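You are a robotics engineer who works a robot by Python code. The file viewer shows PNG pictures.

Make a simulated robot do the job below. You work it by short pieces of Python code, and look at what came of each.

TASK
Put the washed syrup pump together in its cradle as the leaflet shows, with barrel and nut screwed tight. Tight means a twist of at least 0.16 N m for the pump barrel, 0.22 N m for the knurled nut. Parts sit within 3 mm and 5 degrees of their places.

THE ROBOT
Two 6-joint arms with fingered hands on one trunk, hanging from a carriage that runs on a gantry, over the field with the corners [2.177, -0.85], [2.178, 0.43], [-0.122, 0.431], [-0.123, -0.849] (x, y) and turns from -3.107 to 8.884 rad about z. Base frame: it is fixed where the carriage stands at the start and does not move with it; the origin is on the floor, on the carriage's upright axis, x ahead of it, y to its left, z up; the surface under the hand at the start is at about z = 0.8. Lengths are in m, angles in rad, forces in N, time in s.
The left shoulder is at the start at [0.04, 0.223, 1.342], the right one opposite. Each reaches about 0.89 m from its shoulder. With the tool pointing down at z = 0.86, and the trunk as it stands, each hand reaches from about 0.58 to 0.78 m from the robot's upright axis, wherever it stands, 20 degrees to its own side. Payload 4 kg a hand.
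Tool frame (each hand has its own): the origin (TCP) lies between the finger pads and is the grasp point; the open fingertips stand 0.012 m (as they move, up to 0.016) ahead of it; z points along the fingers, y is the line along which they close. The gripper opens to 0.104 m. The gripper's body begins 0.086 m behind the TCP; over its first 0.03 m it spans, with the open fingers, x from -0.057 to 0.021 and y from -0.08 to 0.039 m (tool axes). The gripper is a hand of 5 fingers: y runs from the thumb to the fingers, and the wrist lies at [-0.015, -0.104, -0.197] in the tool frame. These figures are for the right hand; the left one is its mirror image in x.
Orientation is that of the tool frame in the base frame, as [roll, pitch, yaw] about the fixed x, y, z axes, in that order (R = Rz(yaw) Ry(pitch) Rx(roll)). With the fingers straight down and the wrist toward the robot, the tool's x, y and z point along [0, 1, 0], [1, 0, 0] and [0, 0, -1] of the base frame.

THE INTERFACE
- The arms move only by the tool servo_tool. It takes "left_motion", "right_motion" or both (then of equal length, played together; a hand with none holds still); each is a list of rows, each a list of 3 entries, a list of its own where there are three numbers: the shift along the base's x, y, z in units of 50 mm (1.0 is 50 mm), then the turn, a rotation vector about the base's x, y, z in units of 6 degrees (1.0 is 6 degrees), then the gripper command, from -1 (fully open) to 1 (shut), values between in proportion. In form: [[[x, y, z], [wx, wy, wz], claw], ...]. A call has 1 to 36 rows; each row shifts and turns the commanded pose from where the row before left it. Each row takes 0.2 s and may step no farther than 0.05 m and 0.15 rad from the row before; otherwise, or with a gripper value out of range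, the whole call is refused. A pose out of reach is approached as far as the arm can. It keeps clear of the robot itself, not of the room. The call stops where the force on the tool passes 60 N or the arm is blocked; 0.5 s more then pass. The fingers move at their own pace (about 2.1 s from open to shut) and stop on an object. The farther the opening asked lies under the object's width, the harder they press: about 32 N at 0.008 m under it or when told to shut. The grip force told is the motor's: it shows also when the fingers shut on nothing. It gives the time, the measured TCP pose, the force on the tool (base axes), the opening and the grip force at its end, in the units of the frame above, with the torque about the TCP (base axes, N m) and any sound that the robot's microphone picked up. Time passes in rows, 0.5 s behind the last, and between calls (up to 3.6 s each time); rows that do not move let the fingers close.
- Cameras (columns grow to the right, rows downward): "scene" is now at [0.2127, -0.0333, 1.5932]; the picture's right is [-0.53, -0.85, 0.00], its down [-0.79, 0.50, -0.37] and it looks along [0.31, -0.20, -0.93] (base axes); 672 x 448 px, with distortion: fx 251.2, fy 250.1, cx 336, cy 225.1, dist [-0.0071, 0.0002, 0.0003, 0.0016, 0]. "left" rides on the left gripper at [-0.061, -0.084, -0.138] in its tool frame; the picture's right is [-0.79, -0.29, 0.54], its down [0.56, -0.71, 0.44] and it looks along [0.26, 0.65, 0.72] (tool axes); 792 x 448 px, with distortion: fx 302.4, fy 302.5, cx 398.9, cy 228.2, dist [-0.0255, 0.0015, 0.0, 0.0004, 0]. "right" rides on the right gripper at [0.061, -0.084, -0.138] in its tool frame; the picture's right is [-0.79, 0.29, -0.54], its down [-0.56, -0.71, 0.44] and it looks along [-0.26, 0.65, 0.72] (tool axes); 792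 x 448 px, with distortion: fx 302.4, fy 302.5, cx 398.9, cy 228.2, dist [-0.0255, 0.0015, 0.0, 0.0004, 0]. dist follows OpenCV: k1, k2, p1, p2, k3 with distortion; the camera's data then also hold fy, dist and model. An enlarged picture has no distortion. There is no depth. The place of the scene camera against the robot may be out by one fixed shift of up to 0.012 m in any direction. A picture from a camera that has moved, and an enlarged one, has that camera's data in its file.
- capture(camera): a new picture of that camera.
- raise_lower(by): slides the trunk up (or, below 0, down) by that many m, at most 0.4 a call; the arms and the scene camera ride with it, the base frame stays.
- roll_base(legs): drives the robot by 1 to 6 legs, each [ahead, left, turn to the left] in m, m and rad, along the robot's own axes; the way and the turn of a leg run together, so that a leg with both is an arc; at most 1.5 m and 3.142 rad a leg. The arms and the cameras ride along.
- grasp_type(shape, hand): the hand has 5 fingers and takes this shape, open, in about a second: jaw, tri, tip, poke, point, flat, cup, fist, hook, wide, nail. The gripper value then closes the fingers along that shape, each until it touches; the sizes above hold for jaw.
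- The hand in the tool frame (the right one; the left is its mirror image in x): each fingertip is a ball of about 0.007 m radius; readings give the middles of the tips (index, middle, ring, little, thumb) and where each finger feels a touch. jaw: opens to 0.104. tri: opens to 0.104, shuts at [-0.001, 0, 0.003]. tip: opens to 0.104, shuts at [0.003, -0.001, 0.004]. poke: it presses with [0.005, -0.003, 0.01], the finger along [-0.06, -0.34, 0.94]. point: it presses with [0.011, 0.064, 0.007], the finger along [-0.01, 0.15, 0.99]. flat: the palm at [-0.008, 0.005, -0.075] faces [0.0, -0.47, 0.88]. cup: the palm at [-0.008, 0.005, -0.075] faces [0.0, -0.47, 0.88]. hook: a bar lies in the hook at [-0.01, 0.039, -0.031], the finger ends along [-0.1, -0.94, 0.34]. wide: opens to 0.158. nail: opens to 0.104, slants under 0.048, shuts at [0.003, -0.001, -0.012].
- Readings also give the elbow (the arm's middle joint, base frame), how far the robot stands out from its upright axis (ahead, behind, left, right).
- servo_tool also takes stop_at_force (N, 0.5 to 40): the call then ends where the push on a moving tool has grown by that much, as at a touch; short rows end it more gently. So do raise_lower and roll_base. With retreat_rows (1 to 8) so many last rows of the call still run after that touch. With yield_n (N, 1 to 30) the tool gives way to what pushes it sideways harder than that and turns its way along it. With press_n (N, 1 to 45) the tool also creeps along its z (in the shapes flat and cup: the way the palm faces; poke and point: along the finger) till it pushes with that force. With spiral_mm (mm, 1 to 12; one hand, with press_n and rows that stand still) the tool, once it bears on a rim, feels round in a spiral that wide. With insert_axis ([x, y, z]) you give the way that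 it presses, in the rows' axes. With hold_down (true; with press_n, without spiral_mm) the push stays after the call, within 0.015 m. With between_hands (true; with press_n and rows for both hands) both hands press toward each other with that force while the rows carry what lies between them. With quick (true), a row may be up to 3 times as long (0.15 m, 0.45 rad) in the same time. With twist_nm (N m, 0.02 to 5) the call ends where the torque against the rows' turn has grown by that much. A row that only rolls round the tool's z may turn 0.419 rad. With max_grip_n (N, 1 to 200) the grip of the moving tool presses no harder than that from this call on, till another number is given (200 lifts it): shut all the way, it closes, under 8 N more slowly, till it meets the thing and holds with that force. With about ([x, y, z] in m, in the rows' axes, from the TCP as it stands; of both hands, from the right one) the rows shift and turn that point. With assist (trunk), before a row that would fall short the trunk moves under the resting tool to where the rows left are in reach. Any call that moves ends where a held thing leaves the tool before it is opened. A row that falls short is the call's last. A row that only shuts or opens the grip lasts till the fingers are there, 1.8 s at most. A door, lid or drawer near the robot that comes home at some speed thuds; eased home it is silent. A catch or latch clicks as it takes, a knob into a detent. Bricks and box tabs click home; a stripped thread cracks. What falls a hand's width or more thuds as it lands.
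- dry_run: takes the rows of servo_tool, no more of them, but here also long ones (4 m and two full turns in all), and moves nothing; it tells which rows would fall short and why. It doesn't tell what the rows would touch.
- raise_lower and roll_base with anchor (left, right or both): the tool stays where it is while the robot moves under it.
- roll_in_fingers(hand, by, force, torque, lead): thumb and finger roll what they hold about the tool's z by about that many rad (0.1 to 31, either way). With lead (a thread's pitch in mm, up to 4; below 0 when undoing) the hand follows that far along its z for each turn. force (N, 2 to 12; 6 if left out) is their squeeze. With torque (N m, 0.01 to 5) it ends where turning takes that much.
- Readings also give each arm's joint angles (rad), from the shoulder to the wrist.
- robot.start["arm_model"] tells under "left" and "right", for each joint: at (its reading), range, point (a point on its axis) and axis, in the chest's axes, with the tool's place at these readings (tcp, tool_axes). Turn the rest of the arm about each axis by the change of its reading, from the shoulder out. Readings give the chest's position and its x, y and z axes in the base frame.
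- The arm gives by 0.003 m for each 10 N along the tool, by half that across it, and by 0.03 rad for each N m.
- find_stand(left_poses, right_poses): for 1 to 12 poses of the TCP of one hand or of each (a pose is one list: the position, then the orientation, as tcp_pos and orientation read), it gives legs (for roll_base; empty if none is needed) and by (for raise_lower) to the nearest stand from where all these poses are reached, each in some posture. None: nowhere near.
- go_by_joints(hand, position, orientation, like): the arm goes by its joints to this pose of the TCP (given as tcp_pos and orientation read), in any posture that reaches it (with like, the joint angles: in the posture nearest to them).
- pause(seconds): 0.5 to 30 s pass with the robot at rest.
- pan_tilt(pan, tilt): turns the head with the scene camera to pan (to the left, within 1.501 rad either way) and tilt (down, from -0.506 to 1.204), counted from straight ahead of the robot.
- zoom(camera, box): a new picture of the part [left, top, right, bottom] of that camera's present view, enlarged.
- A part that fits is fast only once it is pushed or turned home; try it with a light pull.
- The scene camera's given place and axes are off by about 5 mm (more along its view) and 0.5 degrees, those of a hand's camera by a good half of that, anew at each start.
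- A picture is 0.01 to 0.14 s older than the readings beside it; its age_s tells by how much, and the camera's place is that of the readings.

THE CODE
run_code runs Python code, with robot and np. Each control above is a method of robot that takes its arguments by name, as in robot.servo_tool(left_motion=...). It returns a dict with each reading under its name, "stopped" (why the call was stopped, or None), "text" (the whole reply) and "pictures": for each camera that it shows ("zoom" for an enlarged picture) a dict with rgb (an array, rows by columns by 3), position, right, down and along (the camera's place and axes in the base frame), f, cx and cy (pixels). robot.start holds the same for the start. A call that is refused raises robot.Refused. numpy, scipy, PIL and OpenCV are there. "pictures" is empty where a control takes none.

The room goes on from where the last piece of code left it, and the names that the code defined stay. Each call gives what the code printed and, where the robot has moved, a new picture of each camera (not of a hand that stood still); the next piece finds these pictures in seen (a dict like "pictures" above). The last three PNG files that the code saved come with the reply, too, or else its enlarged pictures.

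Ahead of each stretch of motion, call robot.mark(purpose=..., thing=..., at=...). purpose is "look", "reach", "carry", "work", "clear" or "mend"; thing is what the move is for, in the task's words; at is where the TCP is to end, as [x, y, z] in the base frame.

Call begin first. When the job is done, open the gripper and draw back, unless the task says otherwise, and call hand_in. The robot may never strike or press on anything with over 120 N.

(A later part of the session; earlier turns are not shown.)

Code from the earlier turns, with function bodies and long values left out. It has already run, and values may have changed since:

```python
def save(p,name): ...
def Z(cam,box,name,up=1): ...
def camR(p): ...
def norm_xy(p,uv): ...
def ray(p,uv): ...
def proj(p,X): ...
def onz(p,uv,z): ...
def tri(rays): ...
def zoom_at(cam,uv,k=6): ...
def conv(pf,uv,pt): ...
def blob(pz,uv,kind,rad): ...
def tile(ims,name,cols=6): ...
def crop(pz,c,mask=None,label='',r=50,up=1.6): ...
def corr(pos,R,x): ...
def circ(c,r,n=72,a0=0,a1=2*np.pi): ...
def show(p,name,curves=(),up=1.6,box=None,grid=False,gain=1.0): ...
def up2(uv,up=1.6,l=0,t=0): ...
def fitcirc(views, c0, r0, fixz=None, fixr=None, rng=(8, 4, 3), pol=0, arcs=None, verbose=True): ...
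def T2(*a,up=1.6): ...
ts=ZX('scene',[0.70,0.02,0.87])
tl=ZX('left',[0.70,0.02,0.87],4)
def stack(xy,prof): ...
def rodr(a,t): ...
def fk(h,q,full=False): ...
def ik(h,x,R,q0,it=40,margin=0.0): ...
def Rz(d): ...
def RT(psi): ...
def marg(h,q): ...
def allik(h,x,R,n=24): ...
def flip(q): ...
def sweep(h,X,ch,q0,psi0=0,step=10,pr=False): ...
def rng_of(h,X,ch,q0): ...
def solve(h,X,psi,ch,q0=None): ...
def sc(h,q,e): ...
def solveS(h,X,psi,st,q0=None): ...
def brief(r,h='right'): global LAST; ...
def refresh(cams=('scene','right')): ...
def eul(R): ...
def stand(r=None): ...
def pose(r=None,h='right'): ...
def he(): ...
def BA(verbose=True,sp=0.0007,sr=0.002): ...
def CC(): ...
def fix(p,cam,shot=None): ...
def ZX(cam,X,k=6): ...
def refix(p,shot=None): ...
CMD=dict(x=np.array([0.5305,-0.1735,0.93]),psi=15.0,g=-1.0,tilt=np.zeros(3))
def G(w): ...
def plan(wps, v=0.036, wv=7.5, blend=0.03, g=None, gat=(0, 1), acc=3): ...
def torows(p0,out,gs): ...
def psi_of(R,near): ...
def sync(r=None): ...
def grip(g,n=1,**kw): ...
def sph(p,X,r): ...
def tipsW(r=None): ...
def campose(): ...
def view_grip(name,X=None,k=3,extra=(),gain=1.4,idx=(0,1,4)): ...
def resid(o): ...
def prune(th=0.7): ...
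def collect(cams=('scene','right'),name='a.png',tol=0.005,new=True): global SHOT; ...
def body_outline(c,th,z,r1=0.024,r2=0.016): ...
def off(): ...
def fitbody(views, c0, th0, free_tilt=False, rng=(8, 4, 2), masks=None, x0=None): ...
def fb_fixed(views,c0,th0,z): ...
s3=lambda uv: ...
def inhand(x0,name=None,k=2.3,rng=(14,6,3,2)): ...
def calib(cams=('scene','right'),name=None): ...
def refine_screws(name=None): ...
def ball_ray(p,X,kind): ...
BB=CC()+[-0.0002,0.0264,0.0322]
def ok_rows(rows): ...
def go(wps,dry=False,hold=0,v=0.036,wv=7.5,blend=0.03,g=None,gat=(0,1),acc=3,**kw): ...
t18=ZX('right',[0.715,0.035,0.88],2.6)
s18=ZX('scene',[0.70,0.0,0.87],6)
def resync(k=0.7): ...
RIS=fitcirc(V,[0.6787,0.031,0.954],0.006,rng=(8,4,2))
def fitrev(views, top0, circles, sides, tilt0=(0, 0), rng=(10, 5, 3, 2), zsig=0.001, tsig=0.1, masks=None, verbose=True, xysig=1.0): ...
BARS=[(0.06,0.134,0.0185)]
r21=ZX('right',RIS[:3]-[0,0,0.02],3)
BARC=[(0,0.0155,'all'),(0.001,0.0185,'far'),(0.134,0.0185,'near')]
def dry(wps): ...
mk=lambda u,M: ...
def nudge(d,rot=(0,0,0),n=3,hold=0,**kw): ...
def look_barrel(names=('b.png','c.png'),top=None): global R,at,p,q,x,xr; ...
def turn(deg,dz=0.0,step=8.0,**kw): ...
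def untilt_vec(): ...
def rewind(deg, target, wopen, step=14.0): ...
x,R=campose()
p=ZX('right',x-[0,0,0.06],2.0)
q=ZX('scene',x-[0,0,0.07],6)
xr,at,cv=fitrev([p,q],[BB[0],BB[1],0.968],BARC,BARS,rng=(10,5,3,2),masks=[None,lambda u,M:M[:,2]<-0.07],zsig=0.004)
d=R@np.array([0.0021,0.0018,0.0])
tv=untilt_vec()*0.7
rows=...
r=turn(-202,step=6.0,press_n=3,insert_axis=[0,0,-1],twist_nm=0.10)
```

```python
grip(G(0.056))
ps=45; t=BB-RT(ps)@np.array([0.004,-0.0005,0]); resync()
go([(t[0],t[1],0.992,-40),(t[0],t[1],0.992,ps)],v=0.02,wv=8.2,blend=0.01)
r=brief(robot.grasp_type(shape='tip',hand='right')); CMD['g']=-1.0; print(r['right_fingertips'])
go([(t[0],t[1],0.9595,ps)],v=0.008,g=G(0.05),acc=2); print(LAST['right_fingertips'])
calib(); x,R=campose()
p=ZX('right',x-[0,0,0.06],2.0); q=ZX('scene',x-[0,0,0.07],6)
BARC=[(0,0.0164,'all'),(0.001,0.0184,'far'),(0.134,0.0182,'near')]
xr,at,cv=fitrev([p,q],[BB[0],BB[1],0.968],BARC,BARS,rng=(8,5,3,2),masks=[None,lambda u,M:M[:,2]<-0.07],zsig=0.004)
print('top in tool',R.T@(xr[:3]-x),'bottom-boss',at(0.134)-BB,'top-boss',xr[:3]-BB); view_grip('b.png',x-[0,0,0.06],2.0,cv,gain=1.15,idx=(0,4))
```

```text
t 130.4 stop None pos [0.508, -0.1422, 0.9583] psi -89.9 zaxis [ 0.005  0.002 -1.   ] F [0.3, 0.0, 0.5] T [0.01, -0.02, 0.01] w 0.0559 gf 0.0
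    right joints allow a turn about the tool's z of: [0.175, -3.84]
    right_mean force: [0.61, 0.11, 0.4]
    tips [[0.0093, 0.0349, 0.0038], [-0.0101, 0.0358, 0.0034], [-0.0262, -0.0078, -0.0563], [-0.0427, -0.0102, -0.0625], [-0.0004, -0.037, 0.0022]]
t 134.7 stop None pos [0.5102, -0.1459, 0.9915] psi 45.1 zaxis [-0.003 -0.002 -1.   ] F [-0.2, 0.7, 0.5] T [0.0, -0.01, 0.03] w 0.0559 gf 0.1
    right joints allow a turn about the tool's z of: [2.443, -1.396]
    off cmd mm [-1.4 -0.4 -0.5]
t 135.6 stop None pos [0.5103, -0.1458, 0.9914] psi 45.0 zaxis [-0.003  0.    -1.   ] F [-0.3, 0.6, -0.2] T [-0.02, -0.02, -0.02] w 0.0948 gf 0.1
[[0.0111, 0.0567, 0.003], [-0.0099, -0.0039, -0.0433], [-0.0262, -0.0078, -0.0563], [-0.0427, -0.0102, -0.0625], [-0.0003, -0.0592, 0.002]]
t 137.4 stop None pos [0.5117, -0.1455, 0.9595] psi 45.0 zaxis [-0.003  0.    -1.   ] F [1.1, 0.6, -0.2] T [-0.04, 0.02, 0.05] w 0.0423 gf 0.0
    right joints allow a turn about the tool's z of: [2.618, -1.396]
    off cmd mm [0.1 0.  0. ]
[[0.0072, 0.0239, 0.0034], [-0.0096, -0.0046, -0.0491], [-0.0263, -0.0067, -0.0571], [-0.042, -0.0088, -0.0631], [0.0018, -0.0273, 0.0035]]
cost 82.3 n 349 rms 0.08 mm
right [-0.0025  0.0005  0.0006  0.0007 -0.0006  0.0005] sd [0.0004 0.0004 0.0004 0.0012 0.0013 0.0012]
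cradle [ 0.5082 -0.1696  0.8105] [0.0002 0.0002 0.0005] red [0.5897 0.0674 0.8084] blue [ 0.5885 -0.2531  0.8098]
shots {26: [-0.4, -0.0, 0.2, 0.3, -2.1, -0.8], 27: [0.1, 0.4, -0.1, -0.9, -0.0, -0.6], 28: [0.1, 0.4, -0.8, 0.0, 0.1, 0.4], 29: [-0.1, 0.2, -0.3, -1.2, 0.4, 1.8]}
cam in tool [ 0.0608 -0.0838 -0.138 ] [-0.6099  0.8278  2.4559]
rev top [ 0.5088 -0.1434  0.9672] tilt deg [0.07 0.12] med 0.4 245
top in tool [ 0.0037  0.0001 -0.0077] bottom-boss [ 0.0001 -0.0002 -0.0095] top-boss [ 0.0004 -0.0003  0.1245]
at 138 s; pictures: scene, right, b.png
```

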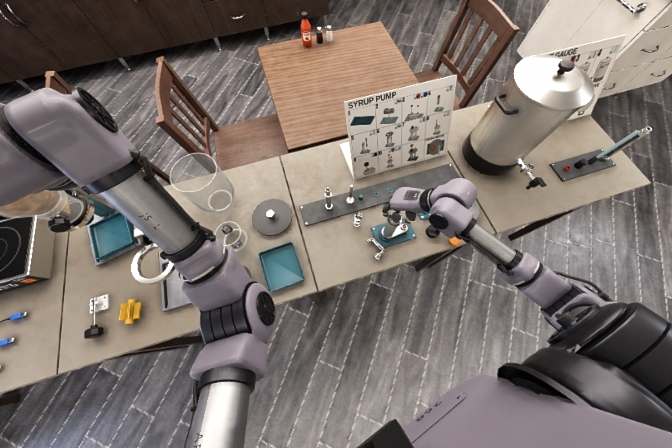

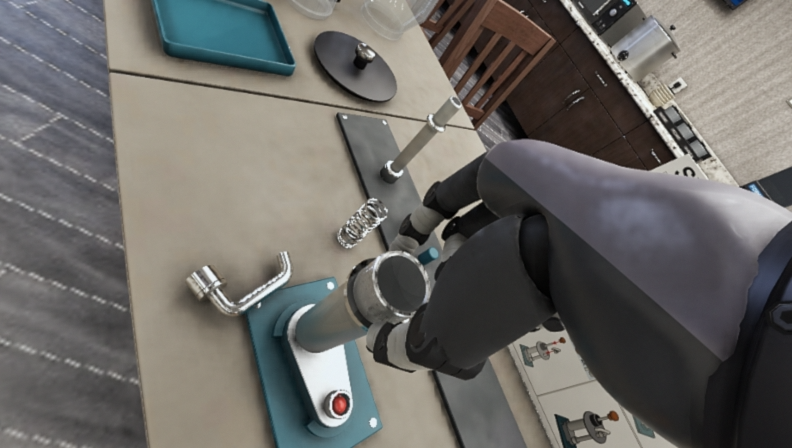

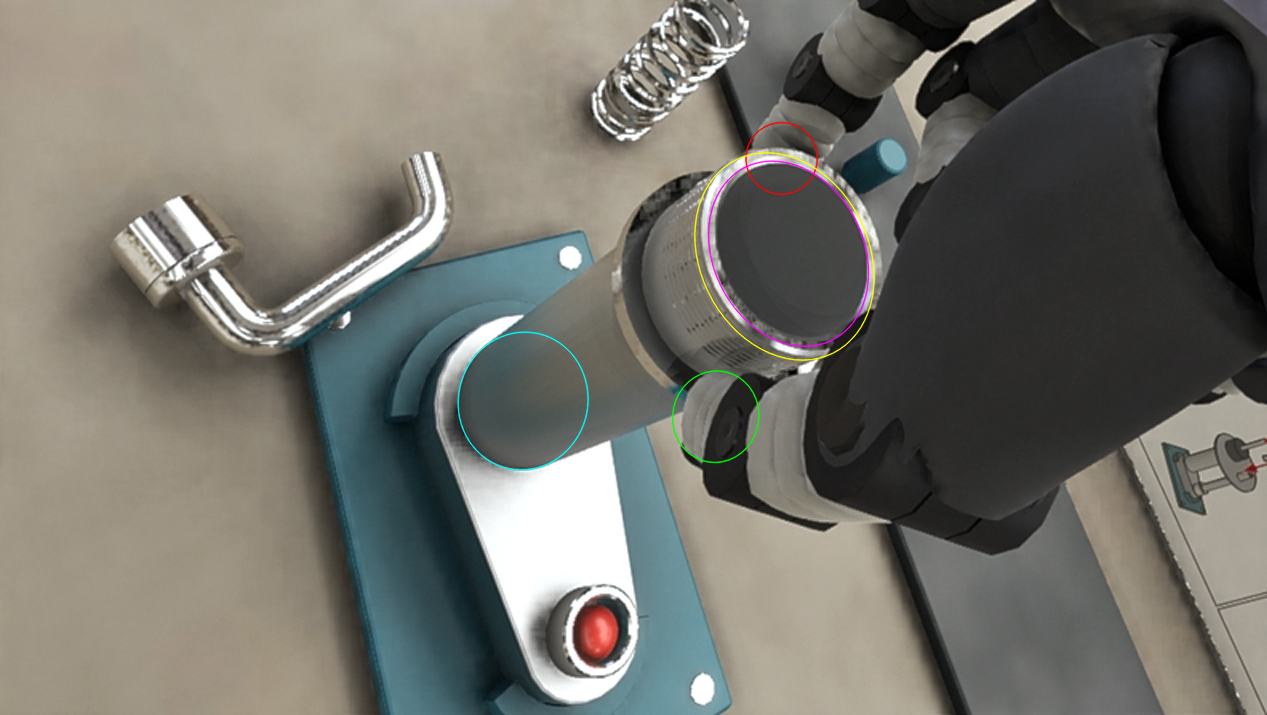

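```python
r=brief(robot.roll_in_fingers(hand='right',by=12.0,force=8,torque=0.21,lead=2.0)); sync(r); print(r['right_fingertips'])
calib(); x,R=campose()
p=ZX('right',x-[0,0,0.06],2.0); q=ZX('scene',x-[0,0,0.07],6)
xr,at,cv=fitrev([p,q],[BB[0],BB[1],0.966],BARC,BARS,rng=(8,5,3,2),masks=[None,lambda u,M:M[:,2]<-0.07],zsig=0.004)
print('top in tool',R.T@(xr[:3]-x),'bottom-boss',at(0.134)-BB,'top-boss',xr[:3]-BB); view_grip('b.png',x-[0,0,0.06],2.0,cv,gain=1.15,idx=(0,4))
u=proj(q,BB).astype(int); show(q,'c.png',[circ(BB,0.015)],up=5,box=(u[0]-70,u[1]-70,u[0]+130,u[1]+60))
```

```text
t 200.8 stop None pos [0.5077, -0.1445, 0.9586] psi 76.6 zaxis [-0.019  0.01  -1.   ] F [0.2, -0.5, -0.2] T [0.01, 0.01, -0.03] w 0.0414 gf 0.0
    fingers rolled: 12.008 | strokes: 8
    right_mean force: [-0.61, -0.01, 0.21]
[[0.0082, 0.0265, 0.0038], [-0.0097, -0.0044, -0.0476], [-0.0259, -0.0077, -0.0553], [-0.0422, -0.0099, -0.0623], [0.0003, -0.0274, 0.0033]]
cost 83.7 n 357 rms 0.08 mm
right [-0.0025  0.0005  0.0006  0.0007 -0.0006  0.0005] sd [0.0004 0.0004 0.0004 0.0012 0.0013 0.0012]
cradle [ 0.5082 -0.1696  0.8105] [0.0002 0.0002 0.0005] red [0.5897 0.0674 0.8084] blue [ 0.5885 -0.2531  0.8098]
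shots {27: [0.1, 0.4, -0.1, -0.9, -0.0, -0.6], 28: [0.1, 0.4, -0.8, 0.0, 0.1, 0.4], 29: [-0.1, 0.2, -0.3, -1.2, 0.4, 1.8]}
cam in tool [ 0.0601 -0.0825 -0.1381] [-0.613   0.8269  2.4573]
rev top [ 0.5086 -0.1438  0.9662] tilt deg [0.3  0.08] med 0.39 254
top in tool [ 0.0006 -0.0001 -0.0075] bottom-boss [-0.     -0.0001 -0.0105] top-boss [ 0.0002 -0.0008  0.1235]
at 201 s; pictures: scene, right, b.png, c.png
```

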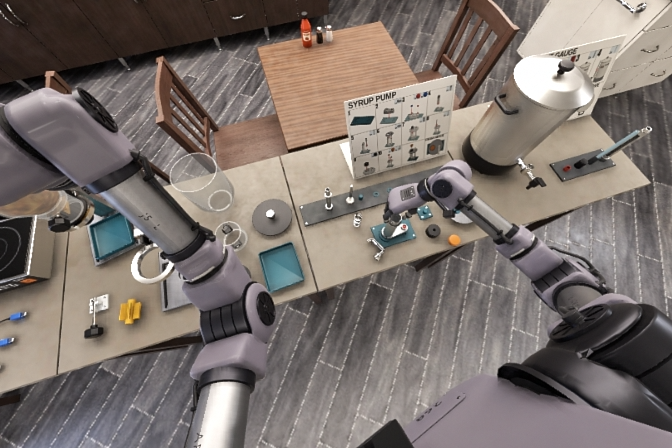

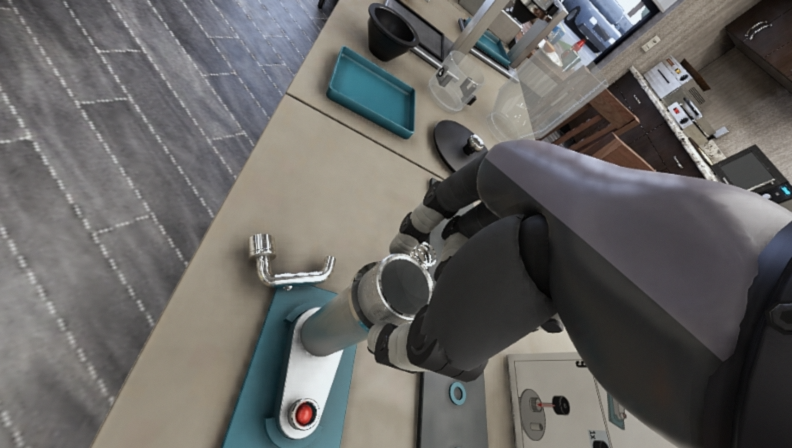

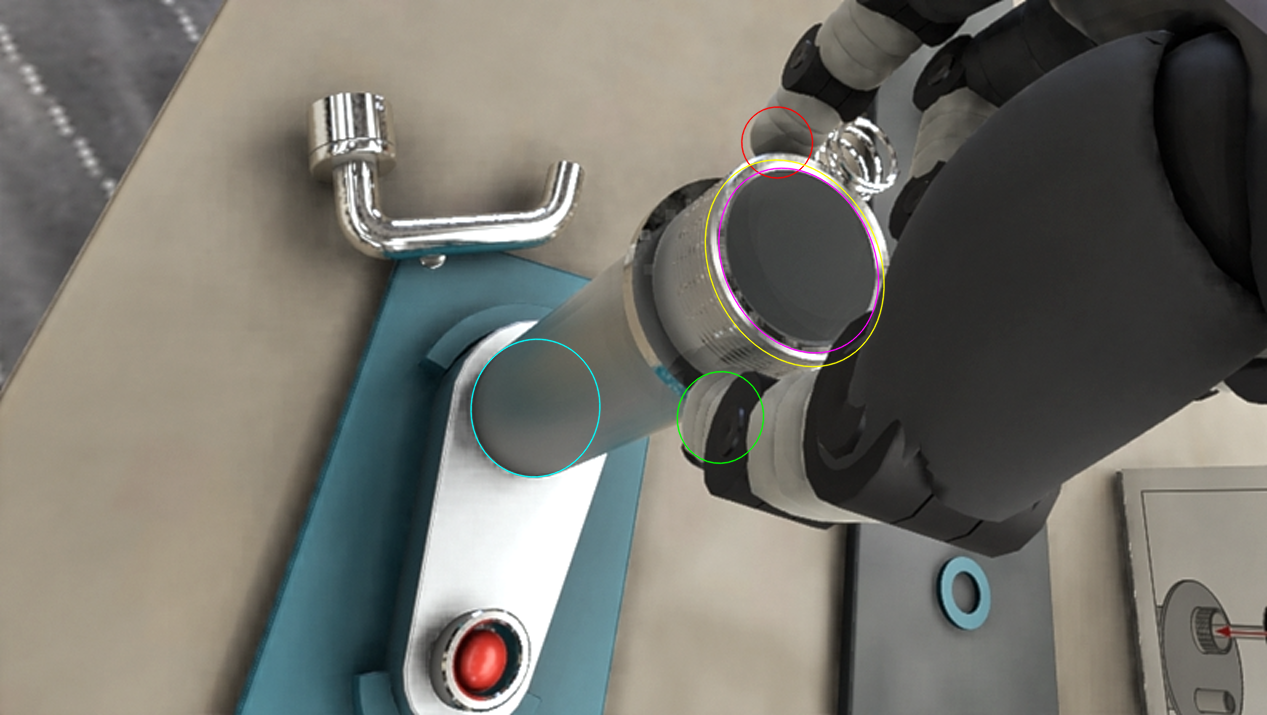

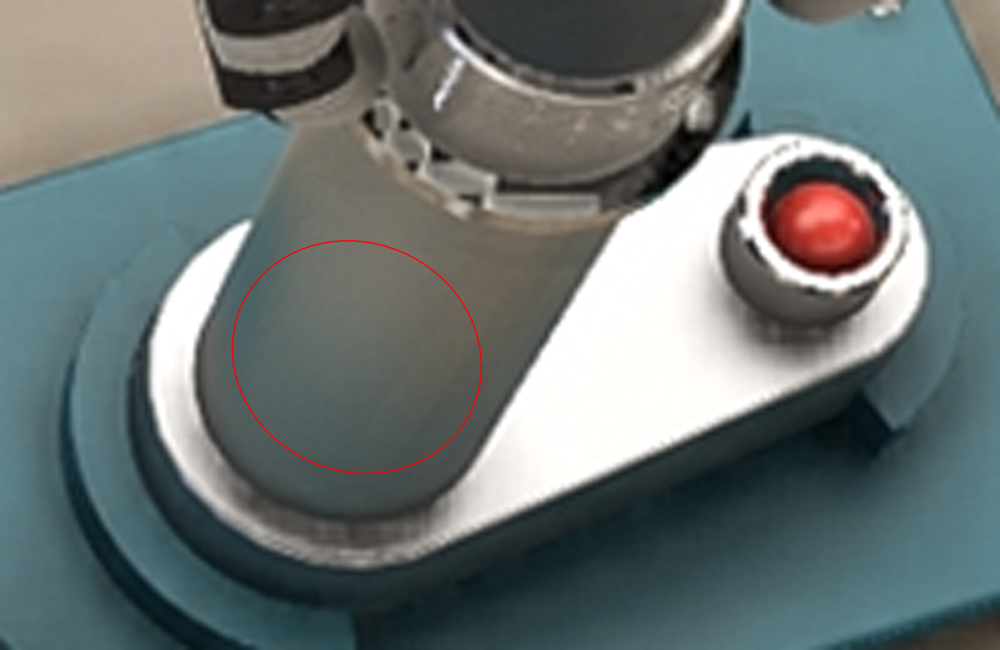

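```python
tv=untilt_vec(); print(tv); CMD['x']=campose()[0]
ps=105; t=BB-RT(ps)@np.array([-0.0005,0.0005,0])
p0,out,gs=plan([(t[0],t[1],0.992,ps)],v=0.012,wv=6.5,g=G(0.07)); rows=torows(p0,out,gs)
for r_ in rows: r_[1][0]=round(tv[0]/6/len(rows),5); r_[1][1]=round(tv[1]/6/len(rows),5)
rows=[[[0,0,0],[0,0,0],G(0.07)]]+rows
ok,tt=ok_rows(rows); assert ok,tt
r=brief(robot.servo_tool(right_motion=rows)); CMD.update(x=out[-1,:3],psi=ps)
r=brief(robot.grasp_type(shape='tri',hand='right')); CMD['g']=-1.0
go([(t[0],t[1],0.9585,ps)],v=0.008,g=G(0.05),acc=2)
calib(); x,R=campose(); print('axis in tool',R.T@(np.r_[BB[:2],x[2]]-x), x)
```

```text
[-0.5673 -1.0727 -0.    ]
t 203.7 stop None pos [0.5099, -0.1451, 0.9912] psi 105.4 zaxis [-0.008 -0.005 -1.   ] F [0.8, 0.0, -0.1] T [0.02, -0.04, 0.0] w 0.0692 gf 0.0
    right joints allow a turn about the tool's z of: [3.491, -0.349]
t 204.6 stop None pos [0.5098, -0.1449, 0.9911] psi 105.3 zaxis [-0.009 -0.004 -1.   ] F [0.0, -0.6, -0.9] T [-0.01, -0.03, 0.01] w 0.0957 gf 0.2
t 206.5 stop None pos [0.5084, -0.1437, 0.9585] psi 105.3 zaxis [-0.009 -0.004 -1.   ] F [0.1, -0.5, -0.1] T [-0.03, -0.01, 0.01] w 0.0484 gf 0.0
    right joints allow a turn about the tool's z of: [3.665, -0.349]
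    off cmd mm [ 0.3 -0.   0. ]
cost 85.9 n 367 rms 0.08 mm
right [-0.0025  0.0005  0.0006  0.0006 -0.0004  0.0006] sd [0.0004 0.0004 0.0004 0.0012 0.0013 0.0012]
cradle [ 0.5082 -0.1697  0.8105] [0.0002 0.0002 0.0005] red [0.5897 0.0674 0.8084] blue [ 0.5884 -0.2532  0.8098]
shots {28: [0.1, 0.3, -0.7, 0.1, 0.1, 0.4], 29: [-0.1, 0.2, -0.3, -1.1, 0.3, 1.8], 31: [0.5, 0.7, -0.0, -1.1, 0.8, -1.3]}
cam in tool [ 0.0621 -0.083  -0.1384] [-0.6129  0.83    2.4569]
axis in tool [-0.0002  0.0003 -0.    ] [ 0.5083 -0.1434  0.959 ]
at 206 s; pictures: scene, right, 1049_zoom.png, 1050_zoom.png, 1051_zoom.png
```

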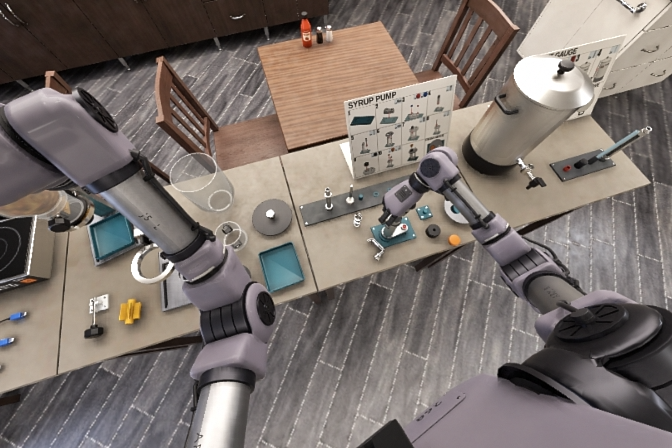

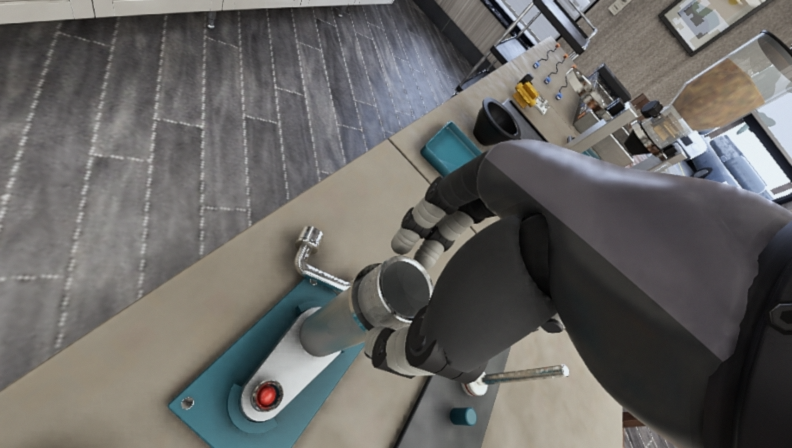

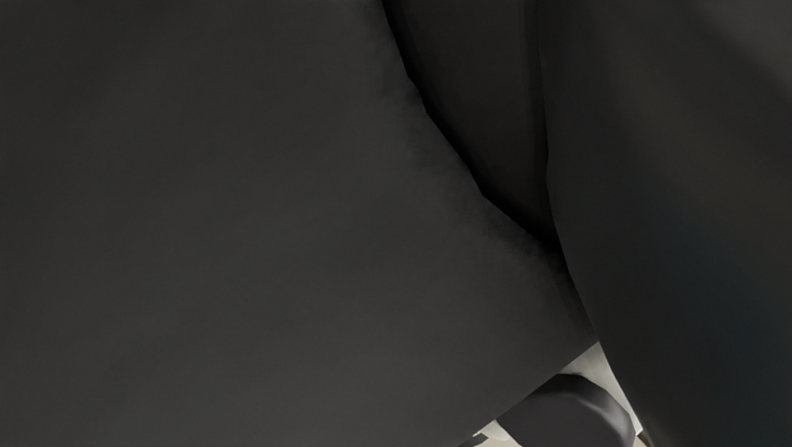

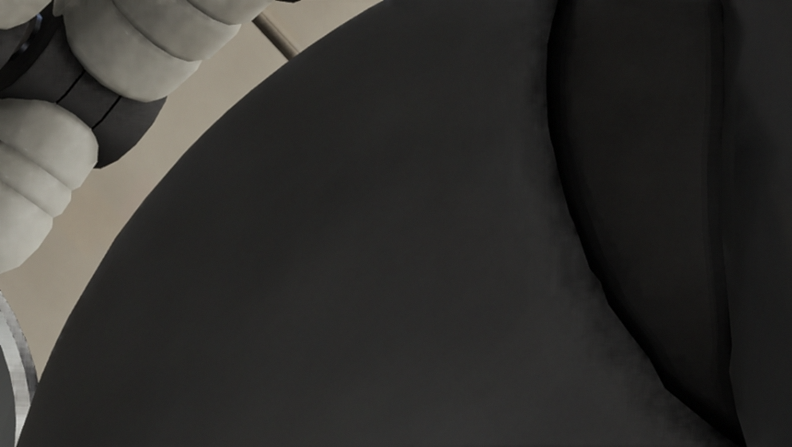

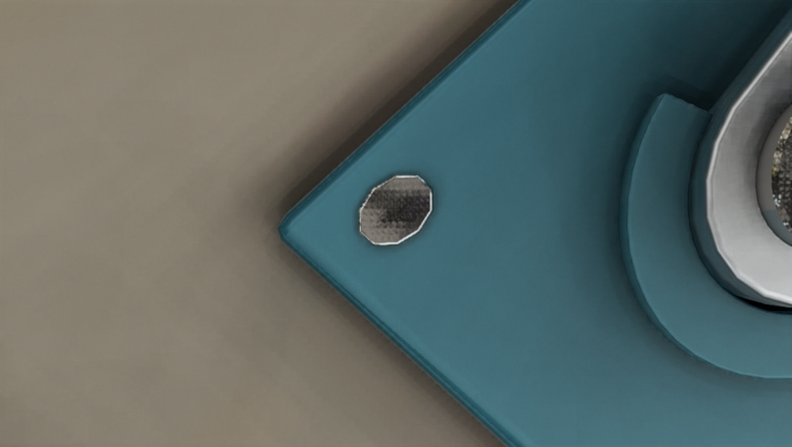

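```python
r=brief(robot.servo_tool(right_motion=[[[0,0,0],[0,0,0],G(w)] for w in(0.030,0.016)])); CMD['g']=G(0.016)
r=turn(-100,step=3.0,press_n=3,insert_axis=[0,0,-1],twist_nm=0.20)
refresh(); x,R=campose(); q=ZX('scene',x-[0,0,0.07],6)
u=proj(q,BB).astype(int); show(q,'c.png',[circ(BB,0.015)],up=5,box=(u[0]-70,u[1]-70,u[0]+130,u[1]+60))
```

```text
t 208.0 stop None pos [0.5085, -0.1431, 0.9589] psi 105.2 zaxis [-0.009 -0.004 -1.   ] F [-0.1, -1.6, -0.8] T [0.0, -0.01, -0.02] w 0.0263 gf 32.2
    right joints allow a turn about the tool's z of: [3.665, -0.349]
    right_mean force: [0.2, -0.71, -0.02]
    right_touch: [[0.0059, 0.0179, 0.0027], [-0.0084, 0.017, 0.0025], -, -, [-0.0008, -0.017, 0.0028]]
t 209.6 stop stopped in row 5 (right hand): the torque grew by the amount asked; the commanded pose is now the measured one pos [0.5066, -0.1455, 0.9573] psi 95.5 zaxis [-0.007 -0.006 -1.   ] F [-1.5, 0.1, 1.1] T [0.02, 0.01, 0.26] w 0.0246 gf 31.7
    right joints allow a turn about the tool's z of: [3.491, -0.524] | stopped in row 5 (right hand): the torque grew by the amount asked; the commanded pose is now the measured one
    right_touch: [[0.0047, 0.0168, 0.0032], [-0.0075, 0.0172, 0.0044], -, -, [-0.0027, -0.0181, 0.0018]]
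at 210 s; pictures: scene, right, c.png
```

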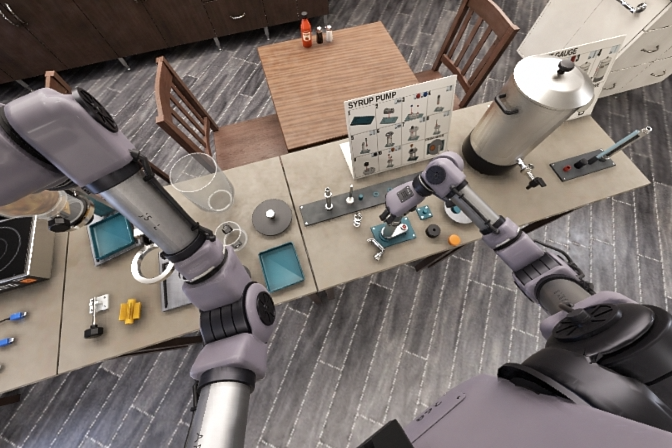

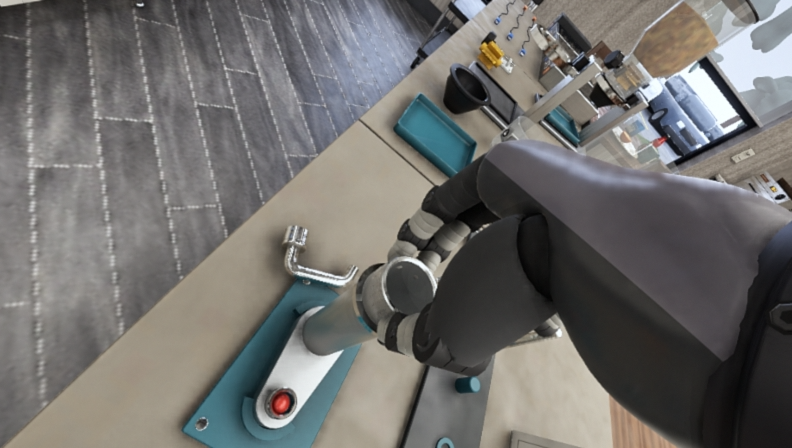

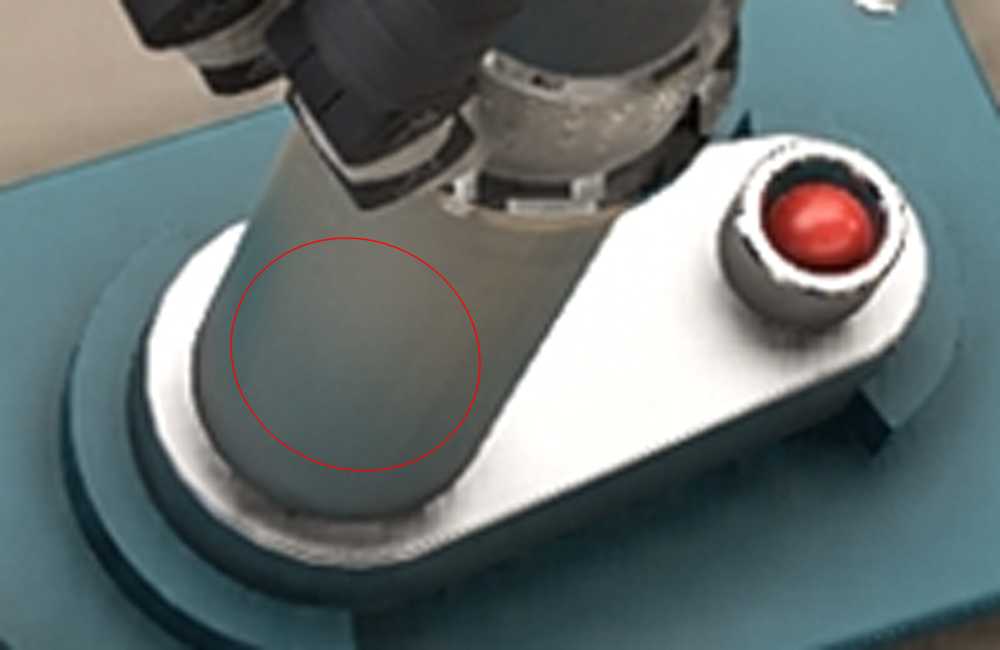

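```python
robot.mark(purpose="clear",thing="pump barrel",at=[0.508,-0.143,1.0])
grip(G(0.054))
RIS=fitcirc([refix(ts),refix(tl),refix(t18),refix(s18),refix(r21)],RIS[:3],0.006,rng=(8,4,2))
CMD['x']=campose()[0]; ps=28; t=RIS[:3]+RT(ps)@np.array([0.0012,-0.0004,0])
robot.mark(purpose="reach",thing="riser tube",at=[float(t[0]),float(t[1]),0.936])
go([(CMD['x'][0],CMD['x'][1],1.005,92),(t[0],t[1],1.005,ps),(t[0],t[1],0.969,ps)],v=0.03,blend=0.025,g=G(0.034),gat=(0.3,1))
calib(); x,R=campose(); print(x,off())
p=ZX('right',RIS[:3]-[0,0,0.04],2.2)
RISC=[(0,0.006,'all'),(0.001,0.008,'far'),(0.0345,0.0125,'near'),(0.145,0.0133,'near')]; RISS=[(0.06,0.12,0.008)]
xr,at,cv=fitrev([p],RIS[:3],RISC,RISS,rng=(10,5,3,2),zsig=0.0005,tsig=0.01); print('top in tool',R.T@(xr[:3]-x))
view_grip('b.png',RIS[:3]-[0,0,0.04],2.2,cv,gain=1.1)
q=ZX('scene',[0.508,-0.17,0.88],6); show(q,'c.png')
```

```text
t 211.2 stop None pos [0.5059, -0.1446, 0.9584] psi 94.9 zaxis [-0.006 -0.007 -1.   ] F [0.1, 0.2, 0.0] T [-0.04, -0.02, 0.02] w 0.054 gf 0.1
    right joints allow a turn about the tool's z of: [3.491, -0.524]
    right_mean force: [-0.56, 0.2, 0.4]
    tips [[0.0087, 0.0344, 0.0036], [-0.01, 0.0341, 0.0043], [-0.0266, -0.0071, -0.0554], [-0.0421, -0.0103, -0.0613], [-0.0003, -0.0351, 0.0035]]
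circle [0.6787 0.0301 0.9548 0.006 ] medres px 0.28 n 389
t 214.3 stop None pos [0.6763, 0.0348, 0.9689] psi 27.5 zaxis [-0.015  0.006 -1.   ] F [-0.2, 0.0, -0.8] T [0.02, 0.02, 0.04] w 0.0326 gf 0.2
    right joints allow a turn about the tool's z of: [0.698, -1.571]
    off cmd mm [-1.5  3.8 -0.1]
cost 87.3 n 377 rms 0.08 mm
right [-0.0026  0.0005  0.0005  0.0005 -0.0003  0.0008] sd [0.0004 0.0004 0.0004 0.0012 0.0013 0.0012]
cradle [ 0.5082 -0.1697  0.8105] [0.0002 0.0002 0.0005] red [0.5897 0.0673 0.8084] blue [ 0.5884 -0.2532  0.8098]
shots {29: [-0.1, 0.2, -0.3, -1.2, 0.3, 1.8], 31: [0.5, 0.7, -0.0, -1.1, 0.8, -1.3], 32: [-0.2, -0.2, -0.1, 0.5, -0.6, 0.2]}
cam in tool [ 0.06   -0.0837 -0.1379] [-0.616   0.8305  2.4579]
[0.6769 0.0339 0.9691] [-0.0008  0.0029  0.0001]
rev top [0.6781 0.0306 0.9548] tilt deg [ 0.04 -0.07] med 0.34 248
top in tool [-0.0036 -0.0004  0.0142]
at 214 s; pictures: scene, right, b.png, c.png
```

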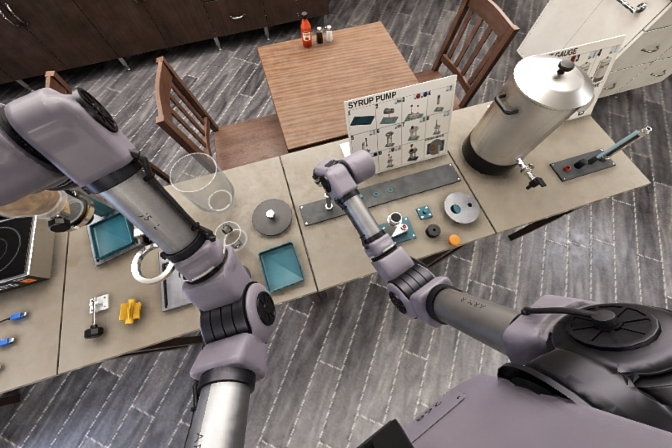

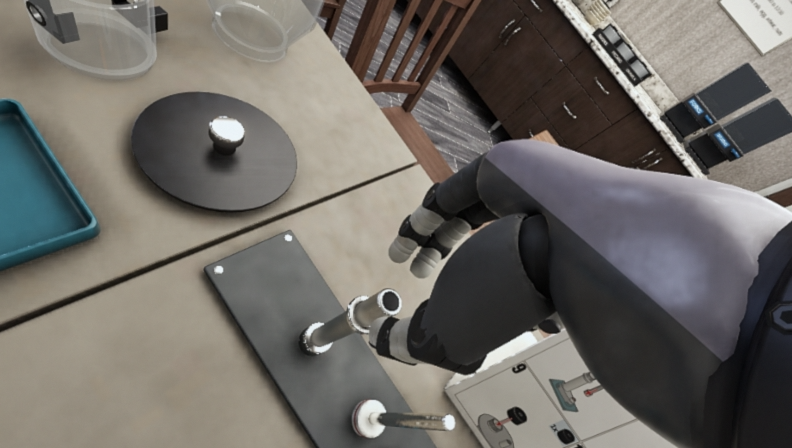

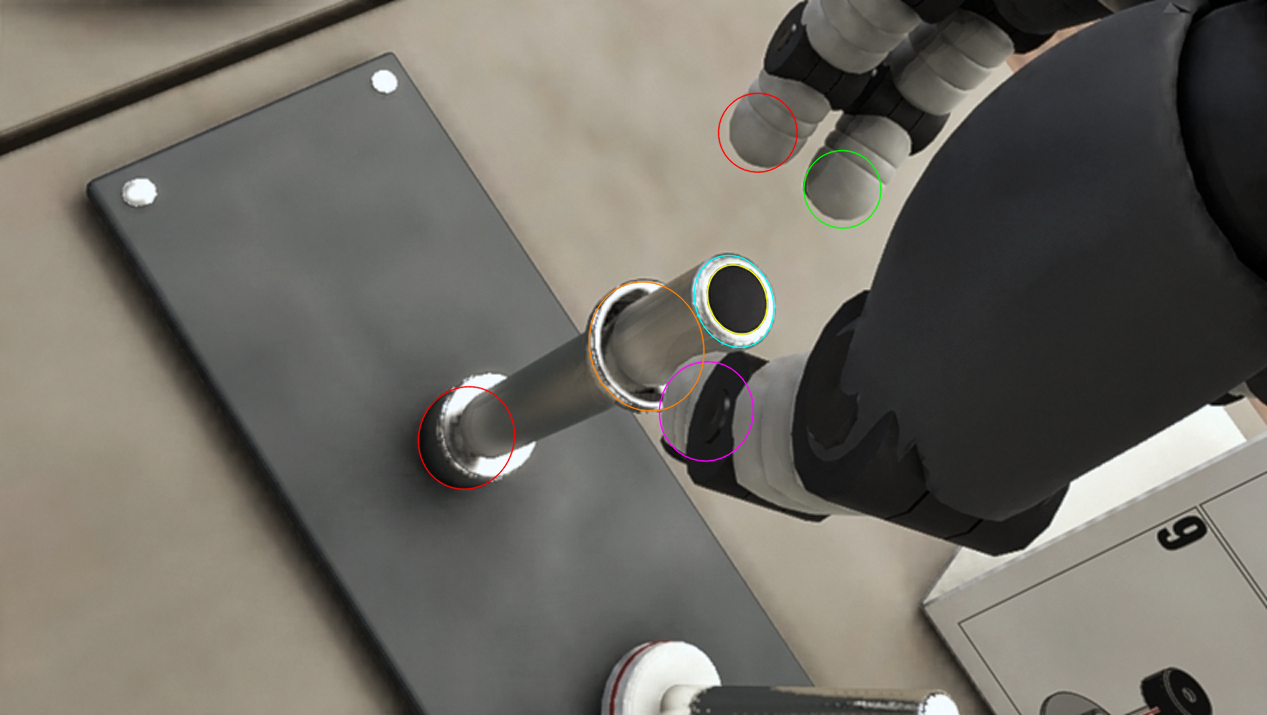

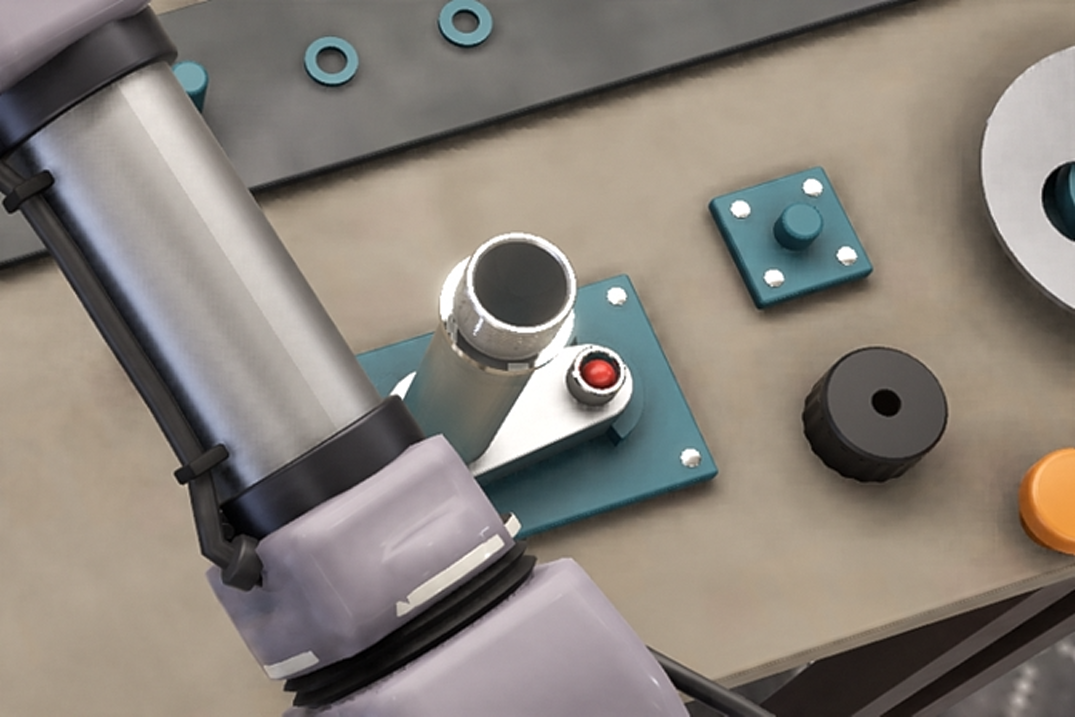

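```python
s32=q; RT0=xr[:3].copy()
def moveto(T,rot=None,n=4,g=None,dpsi=0,**kw):
    # straight to a TCP place as measured by the camera; levels the hand on the way
    x,R=campose(); d=np.array(T)-x; rot=untilt_vec()*0.8 if rot is None else np.array(rot,float); rot=rot+[0,0,dpsi]
    w=np.ones(n); 
    if n>2: w[0]=w[-1]=0.5
    w/=w.sum(); wl=np.zeros(n); wl[:max(1,n//2)]=1; wl/=wl.sum(); g=CMD['g'] if g is None else g
    rows=[[[round(d[0]*l/0.05,5),round(d[1]*l/0.05,5),round(d[2]*k/0.05,5)],(rot*l/6).round(5).tolist(),g] for k,l in zip(w,wl)]
    ok,t=ok_rows(rows); assert ok,t
    r=brief(robot.servo_tool(right_motion=rows,**kw)); CMD['g']=g
    if r['stopped']: sync(r)
    else: CMD['x']=np.array(T,float); CMD['psi']=psi_of(R,CMD['psi'])+dpsi
    return r
T=RT0-RT(CMD['psi'])@np.array([-0.0013,0.0005,0]); T[2]=0.9362
moveto(T,n=6)
grip(G(0.007),max_grip_n=5)
refresh(('right',)); x,R=campose()
p=ZX('right',RIS[:3]-[0,0,0.05],2.2)
xr,at,cv=fitrev([p],RT0,RISC,RISS,rng=(10,5,3,2),zsig=0.0005); print('top in tool',R.T@(xr[:3]-x),'bottom',at(0.145))
show(p,'b.png',cv,gain=1.1)
```

```text
t 215.9 stop None pos [0.6775, 0.031, 0.9359] psi 27.5 zaxis [ 0.004 -0.    -1.   ] F [-0.6, -0.4, -0.3] T [-0.01, 0.01, 0.01] w 0.0326 gf 0.0
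    right joints allow a turn about the tool's z of: [0.873, -1.396]
t 217.2 stop None pos [0.6775, 0.0311, 0.9359] psi 27.5 zaxis [ 0.004 -0.    -1.   ] F [-0.5, 0.0, 0.0] T [0.01, -0.02, -0.04] w 0.0126 gf 3.2
    right joints allow a turn about the tool's z of: [0.873, -1.396]
    right_mean force: [-0.24, -0.1, 0.06]
    right_touch: [[0.0044, 0.0087, 0.0036], [-0.0062, 0.0061, 0.003], -, -, [-0.0021, -0.0078, 0.0031]]
    tips [[0.0075, 0.0136, 0.0034], [-0.0101, 0.0118, 0.004], [-0.0252, -0.0072, -0.0591], [-0.0418, -0.0099, -0.0641], [0.0003, -0.0141, 0.0032]]
rev top [0.6791 0.0297 0.9549] tilt deg [0.08 0.12] med 0.42 224
top in tool [-0.001   0.0014 -0.019 ] bottom [0.6788 0.0299 0.8099]
at 217 s; pictures: scene, right, b.png
```

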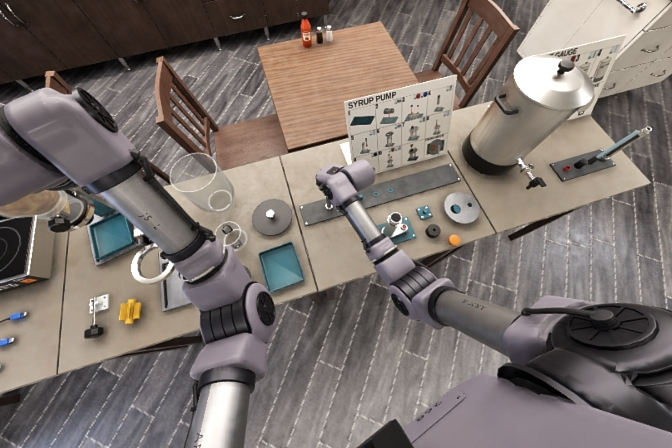

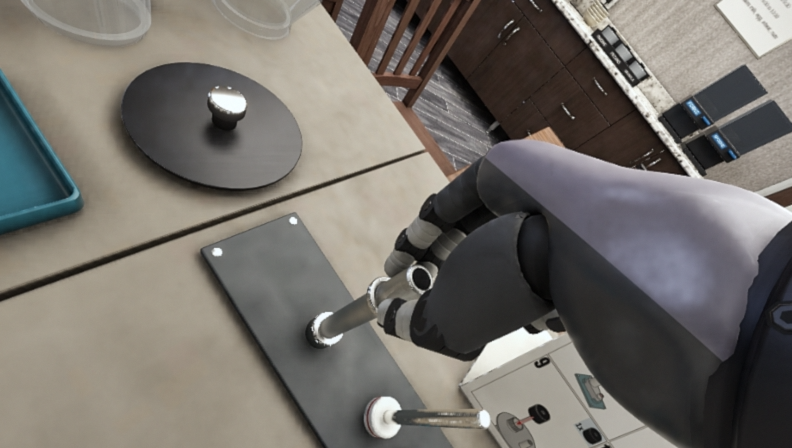

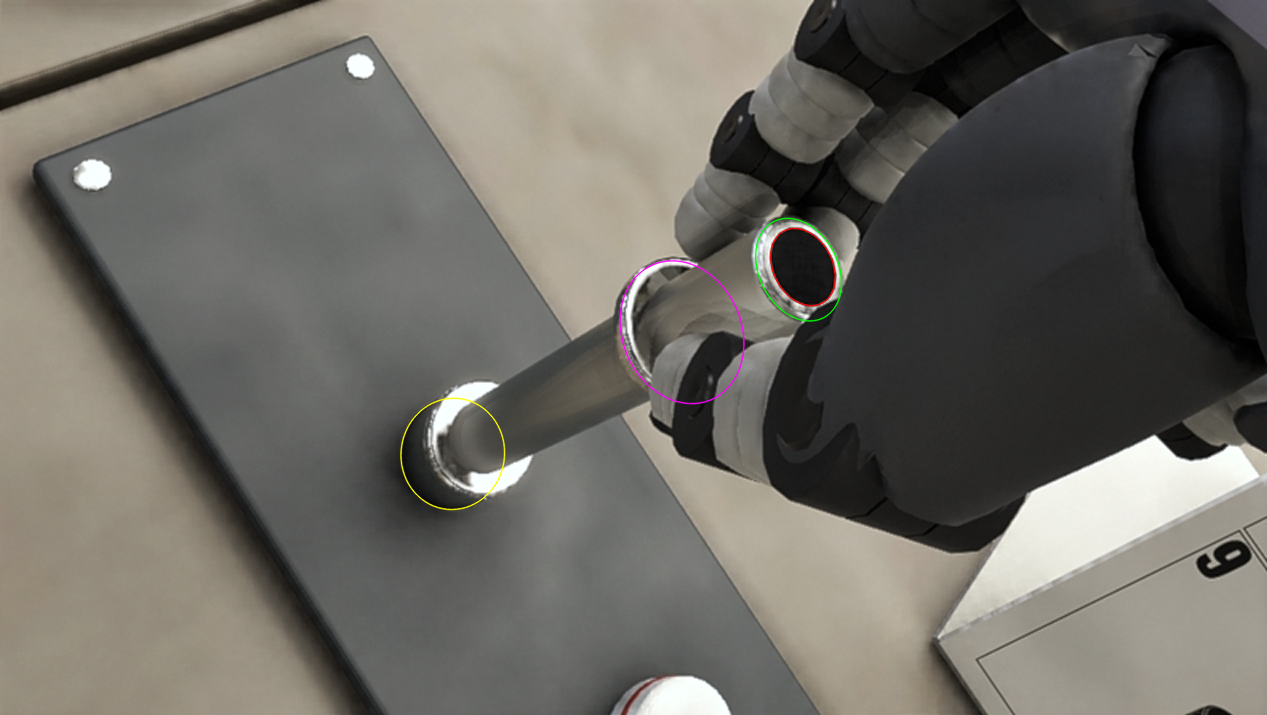

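```python
grip(1,max_grip_n=20)
BB=CC()+[0,0.0262,0.0322]; BS=CC()+[0,-0.0338,0.0322]
ps=15; c=CMD['x'].copy(); t=BS-RT(ps)@np.array([-0.001,0.001,0])
robot.mark(purpose="carry",thing="riser tube",at=[float(t[0]),float(t[1]),0.957])
go([(c[0],c[1],c[2]+0.035,CMD['psi'])],v=0.01,acc=2,stop_at_force=12)
refresh(('right',)); x,R=campose()
p=ZX('right',x-[0,0,0.04],2.2)
xr,at,cv=fitrev([p],x+R@np.array([-0.001,0.0014,-0.019]),RISC,RISS,rng=(14,8,3,2),zsig=0.0005); print('top in tool',R.T@(xr[:3]-x),'bottom in tool',R.T@(at(0.145)-x))
show(p,'b.png',cv,gain=1.1)
```

```text
t 218.1 stop None pos [0.6775, 0.0311, 0.9359] psi 27.5 zaxis [ 0.004 -0.    -1.   ] F [-0.3, 0.8, 0.0] T [0.04, -0.03, 0.01] w 0.0105 gf 14.1
    right joints allow a turn about the tool's z of: [0.873, -1.396]
    right_mean force: [0.36, 0.34, -0.02]
    right_touch: [[0.0037, 0.0081, 0.0038], [-0.0072, 0.007, 0.0036], -, -, [-0.0012, -0.0056, 0.0032]]
    tips [[0.007, 0.0119, 0.0034], [-0.0102, 0.0115, 0.0028], [-0.0271, -0.0047, -0.0648], [-0.0433, -0.0069, -0.0699], [-0.0001, -0.0122, 0.0025]]
t 220.2 stop None pos [0.6786, 0.0304, 0.9715] psi 27.5 zaxis [ 0.004 -0.    -1.   ] F [0.3, -1.0, -0.6] T [-0.01, 0.02, 0.0] w 0.0102 gf 20.2
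    right joints allow a turn about the tool's z of: [0.698, -1.571]
    right_touch: [[0.0043, 0.0073, 0.0032], [-0.0076, 0.007, 0.0043], -, -, [-0.0013, -0.0068, 0.0031]]
    off cmd mm [ 1.5 -1.1  0.3]
rev top [0.68   0.0296 0.9904] tilt deg [-0.5 -2.3] med 0.56 185
top in tool [-0.0013  0.0026 -0.0188] bottom in tool [-0.0048  0.0068  0.1261]
at 220 s; pictures: scene, right, b.png
```

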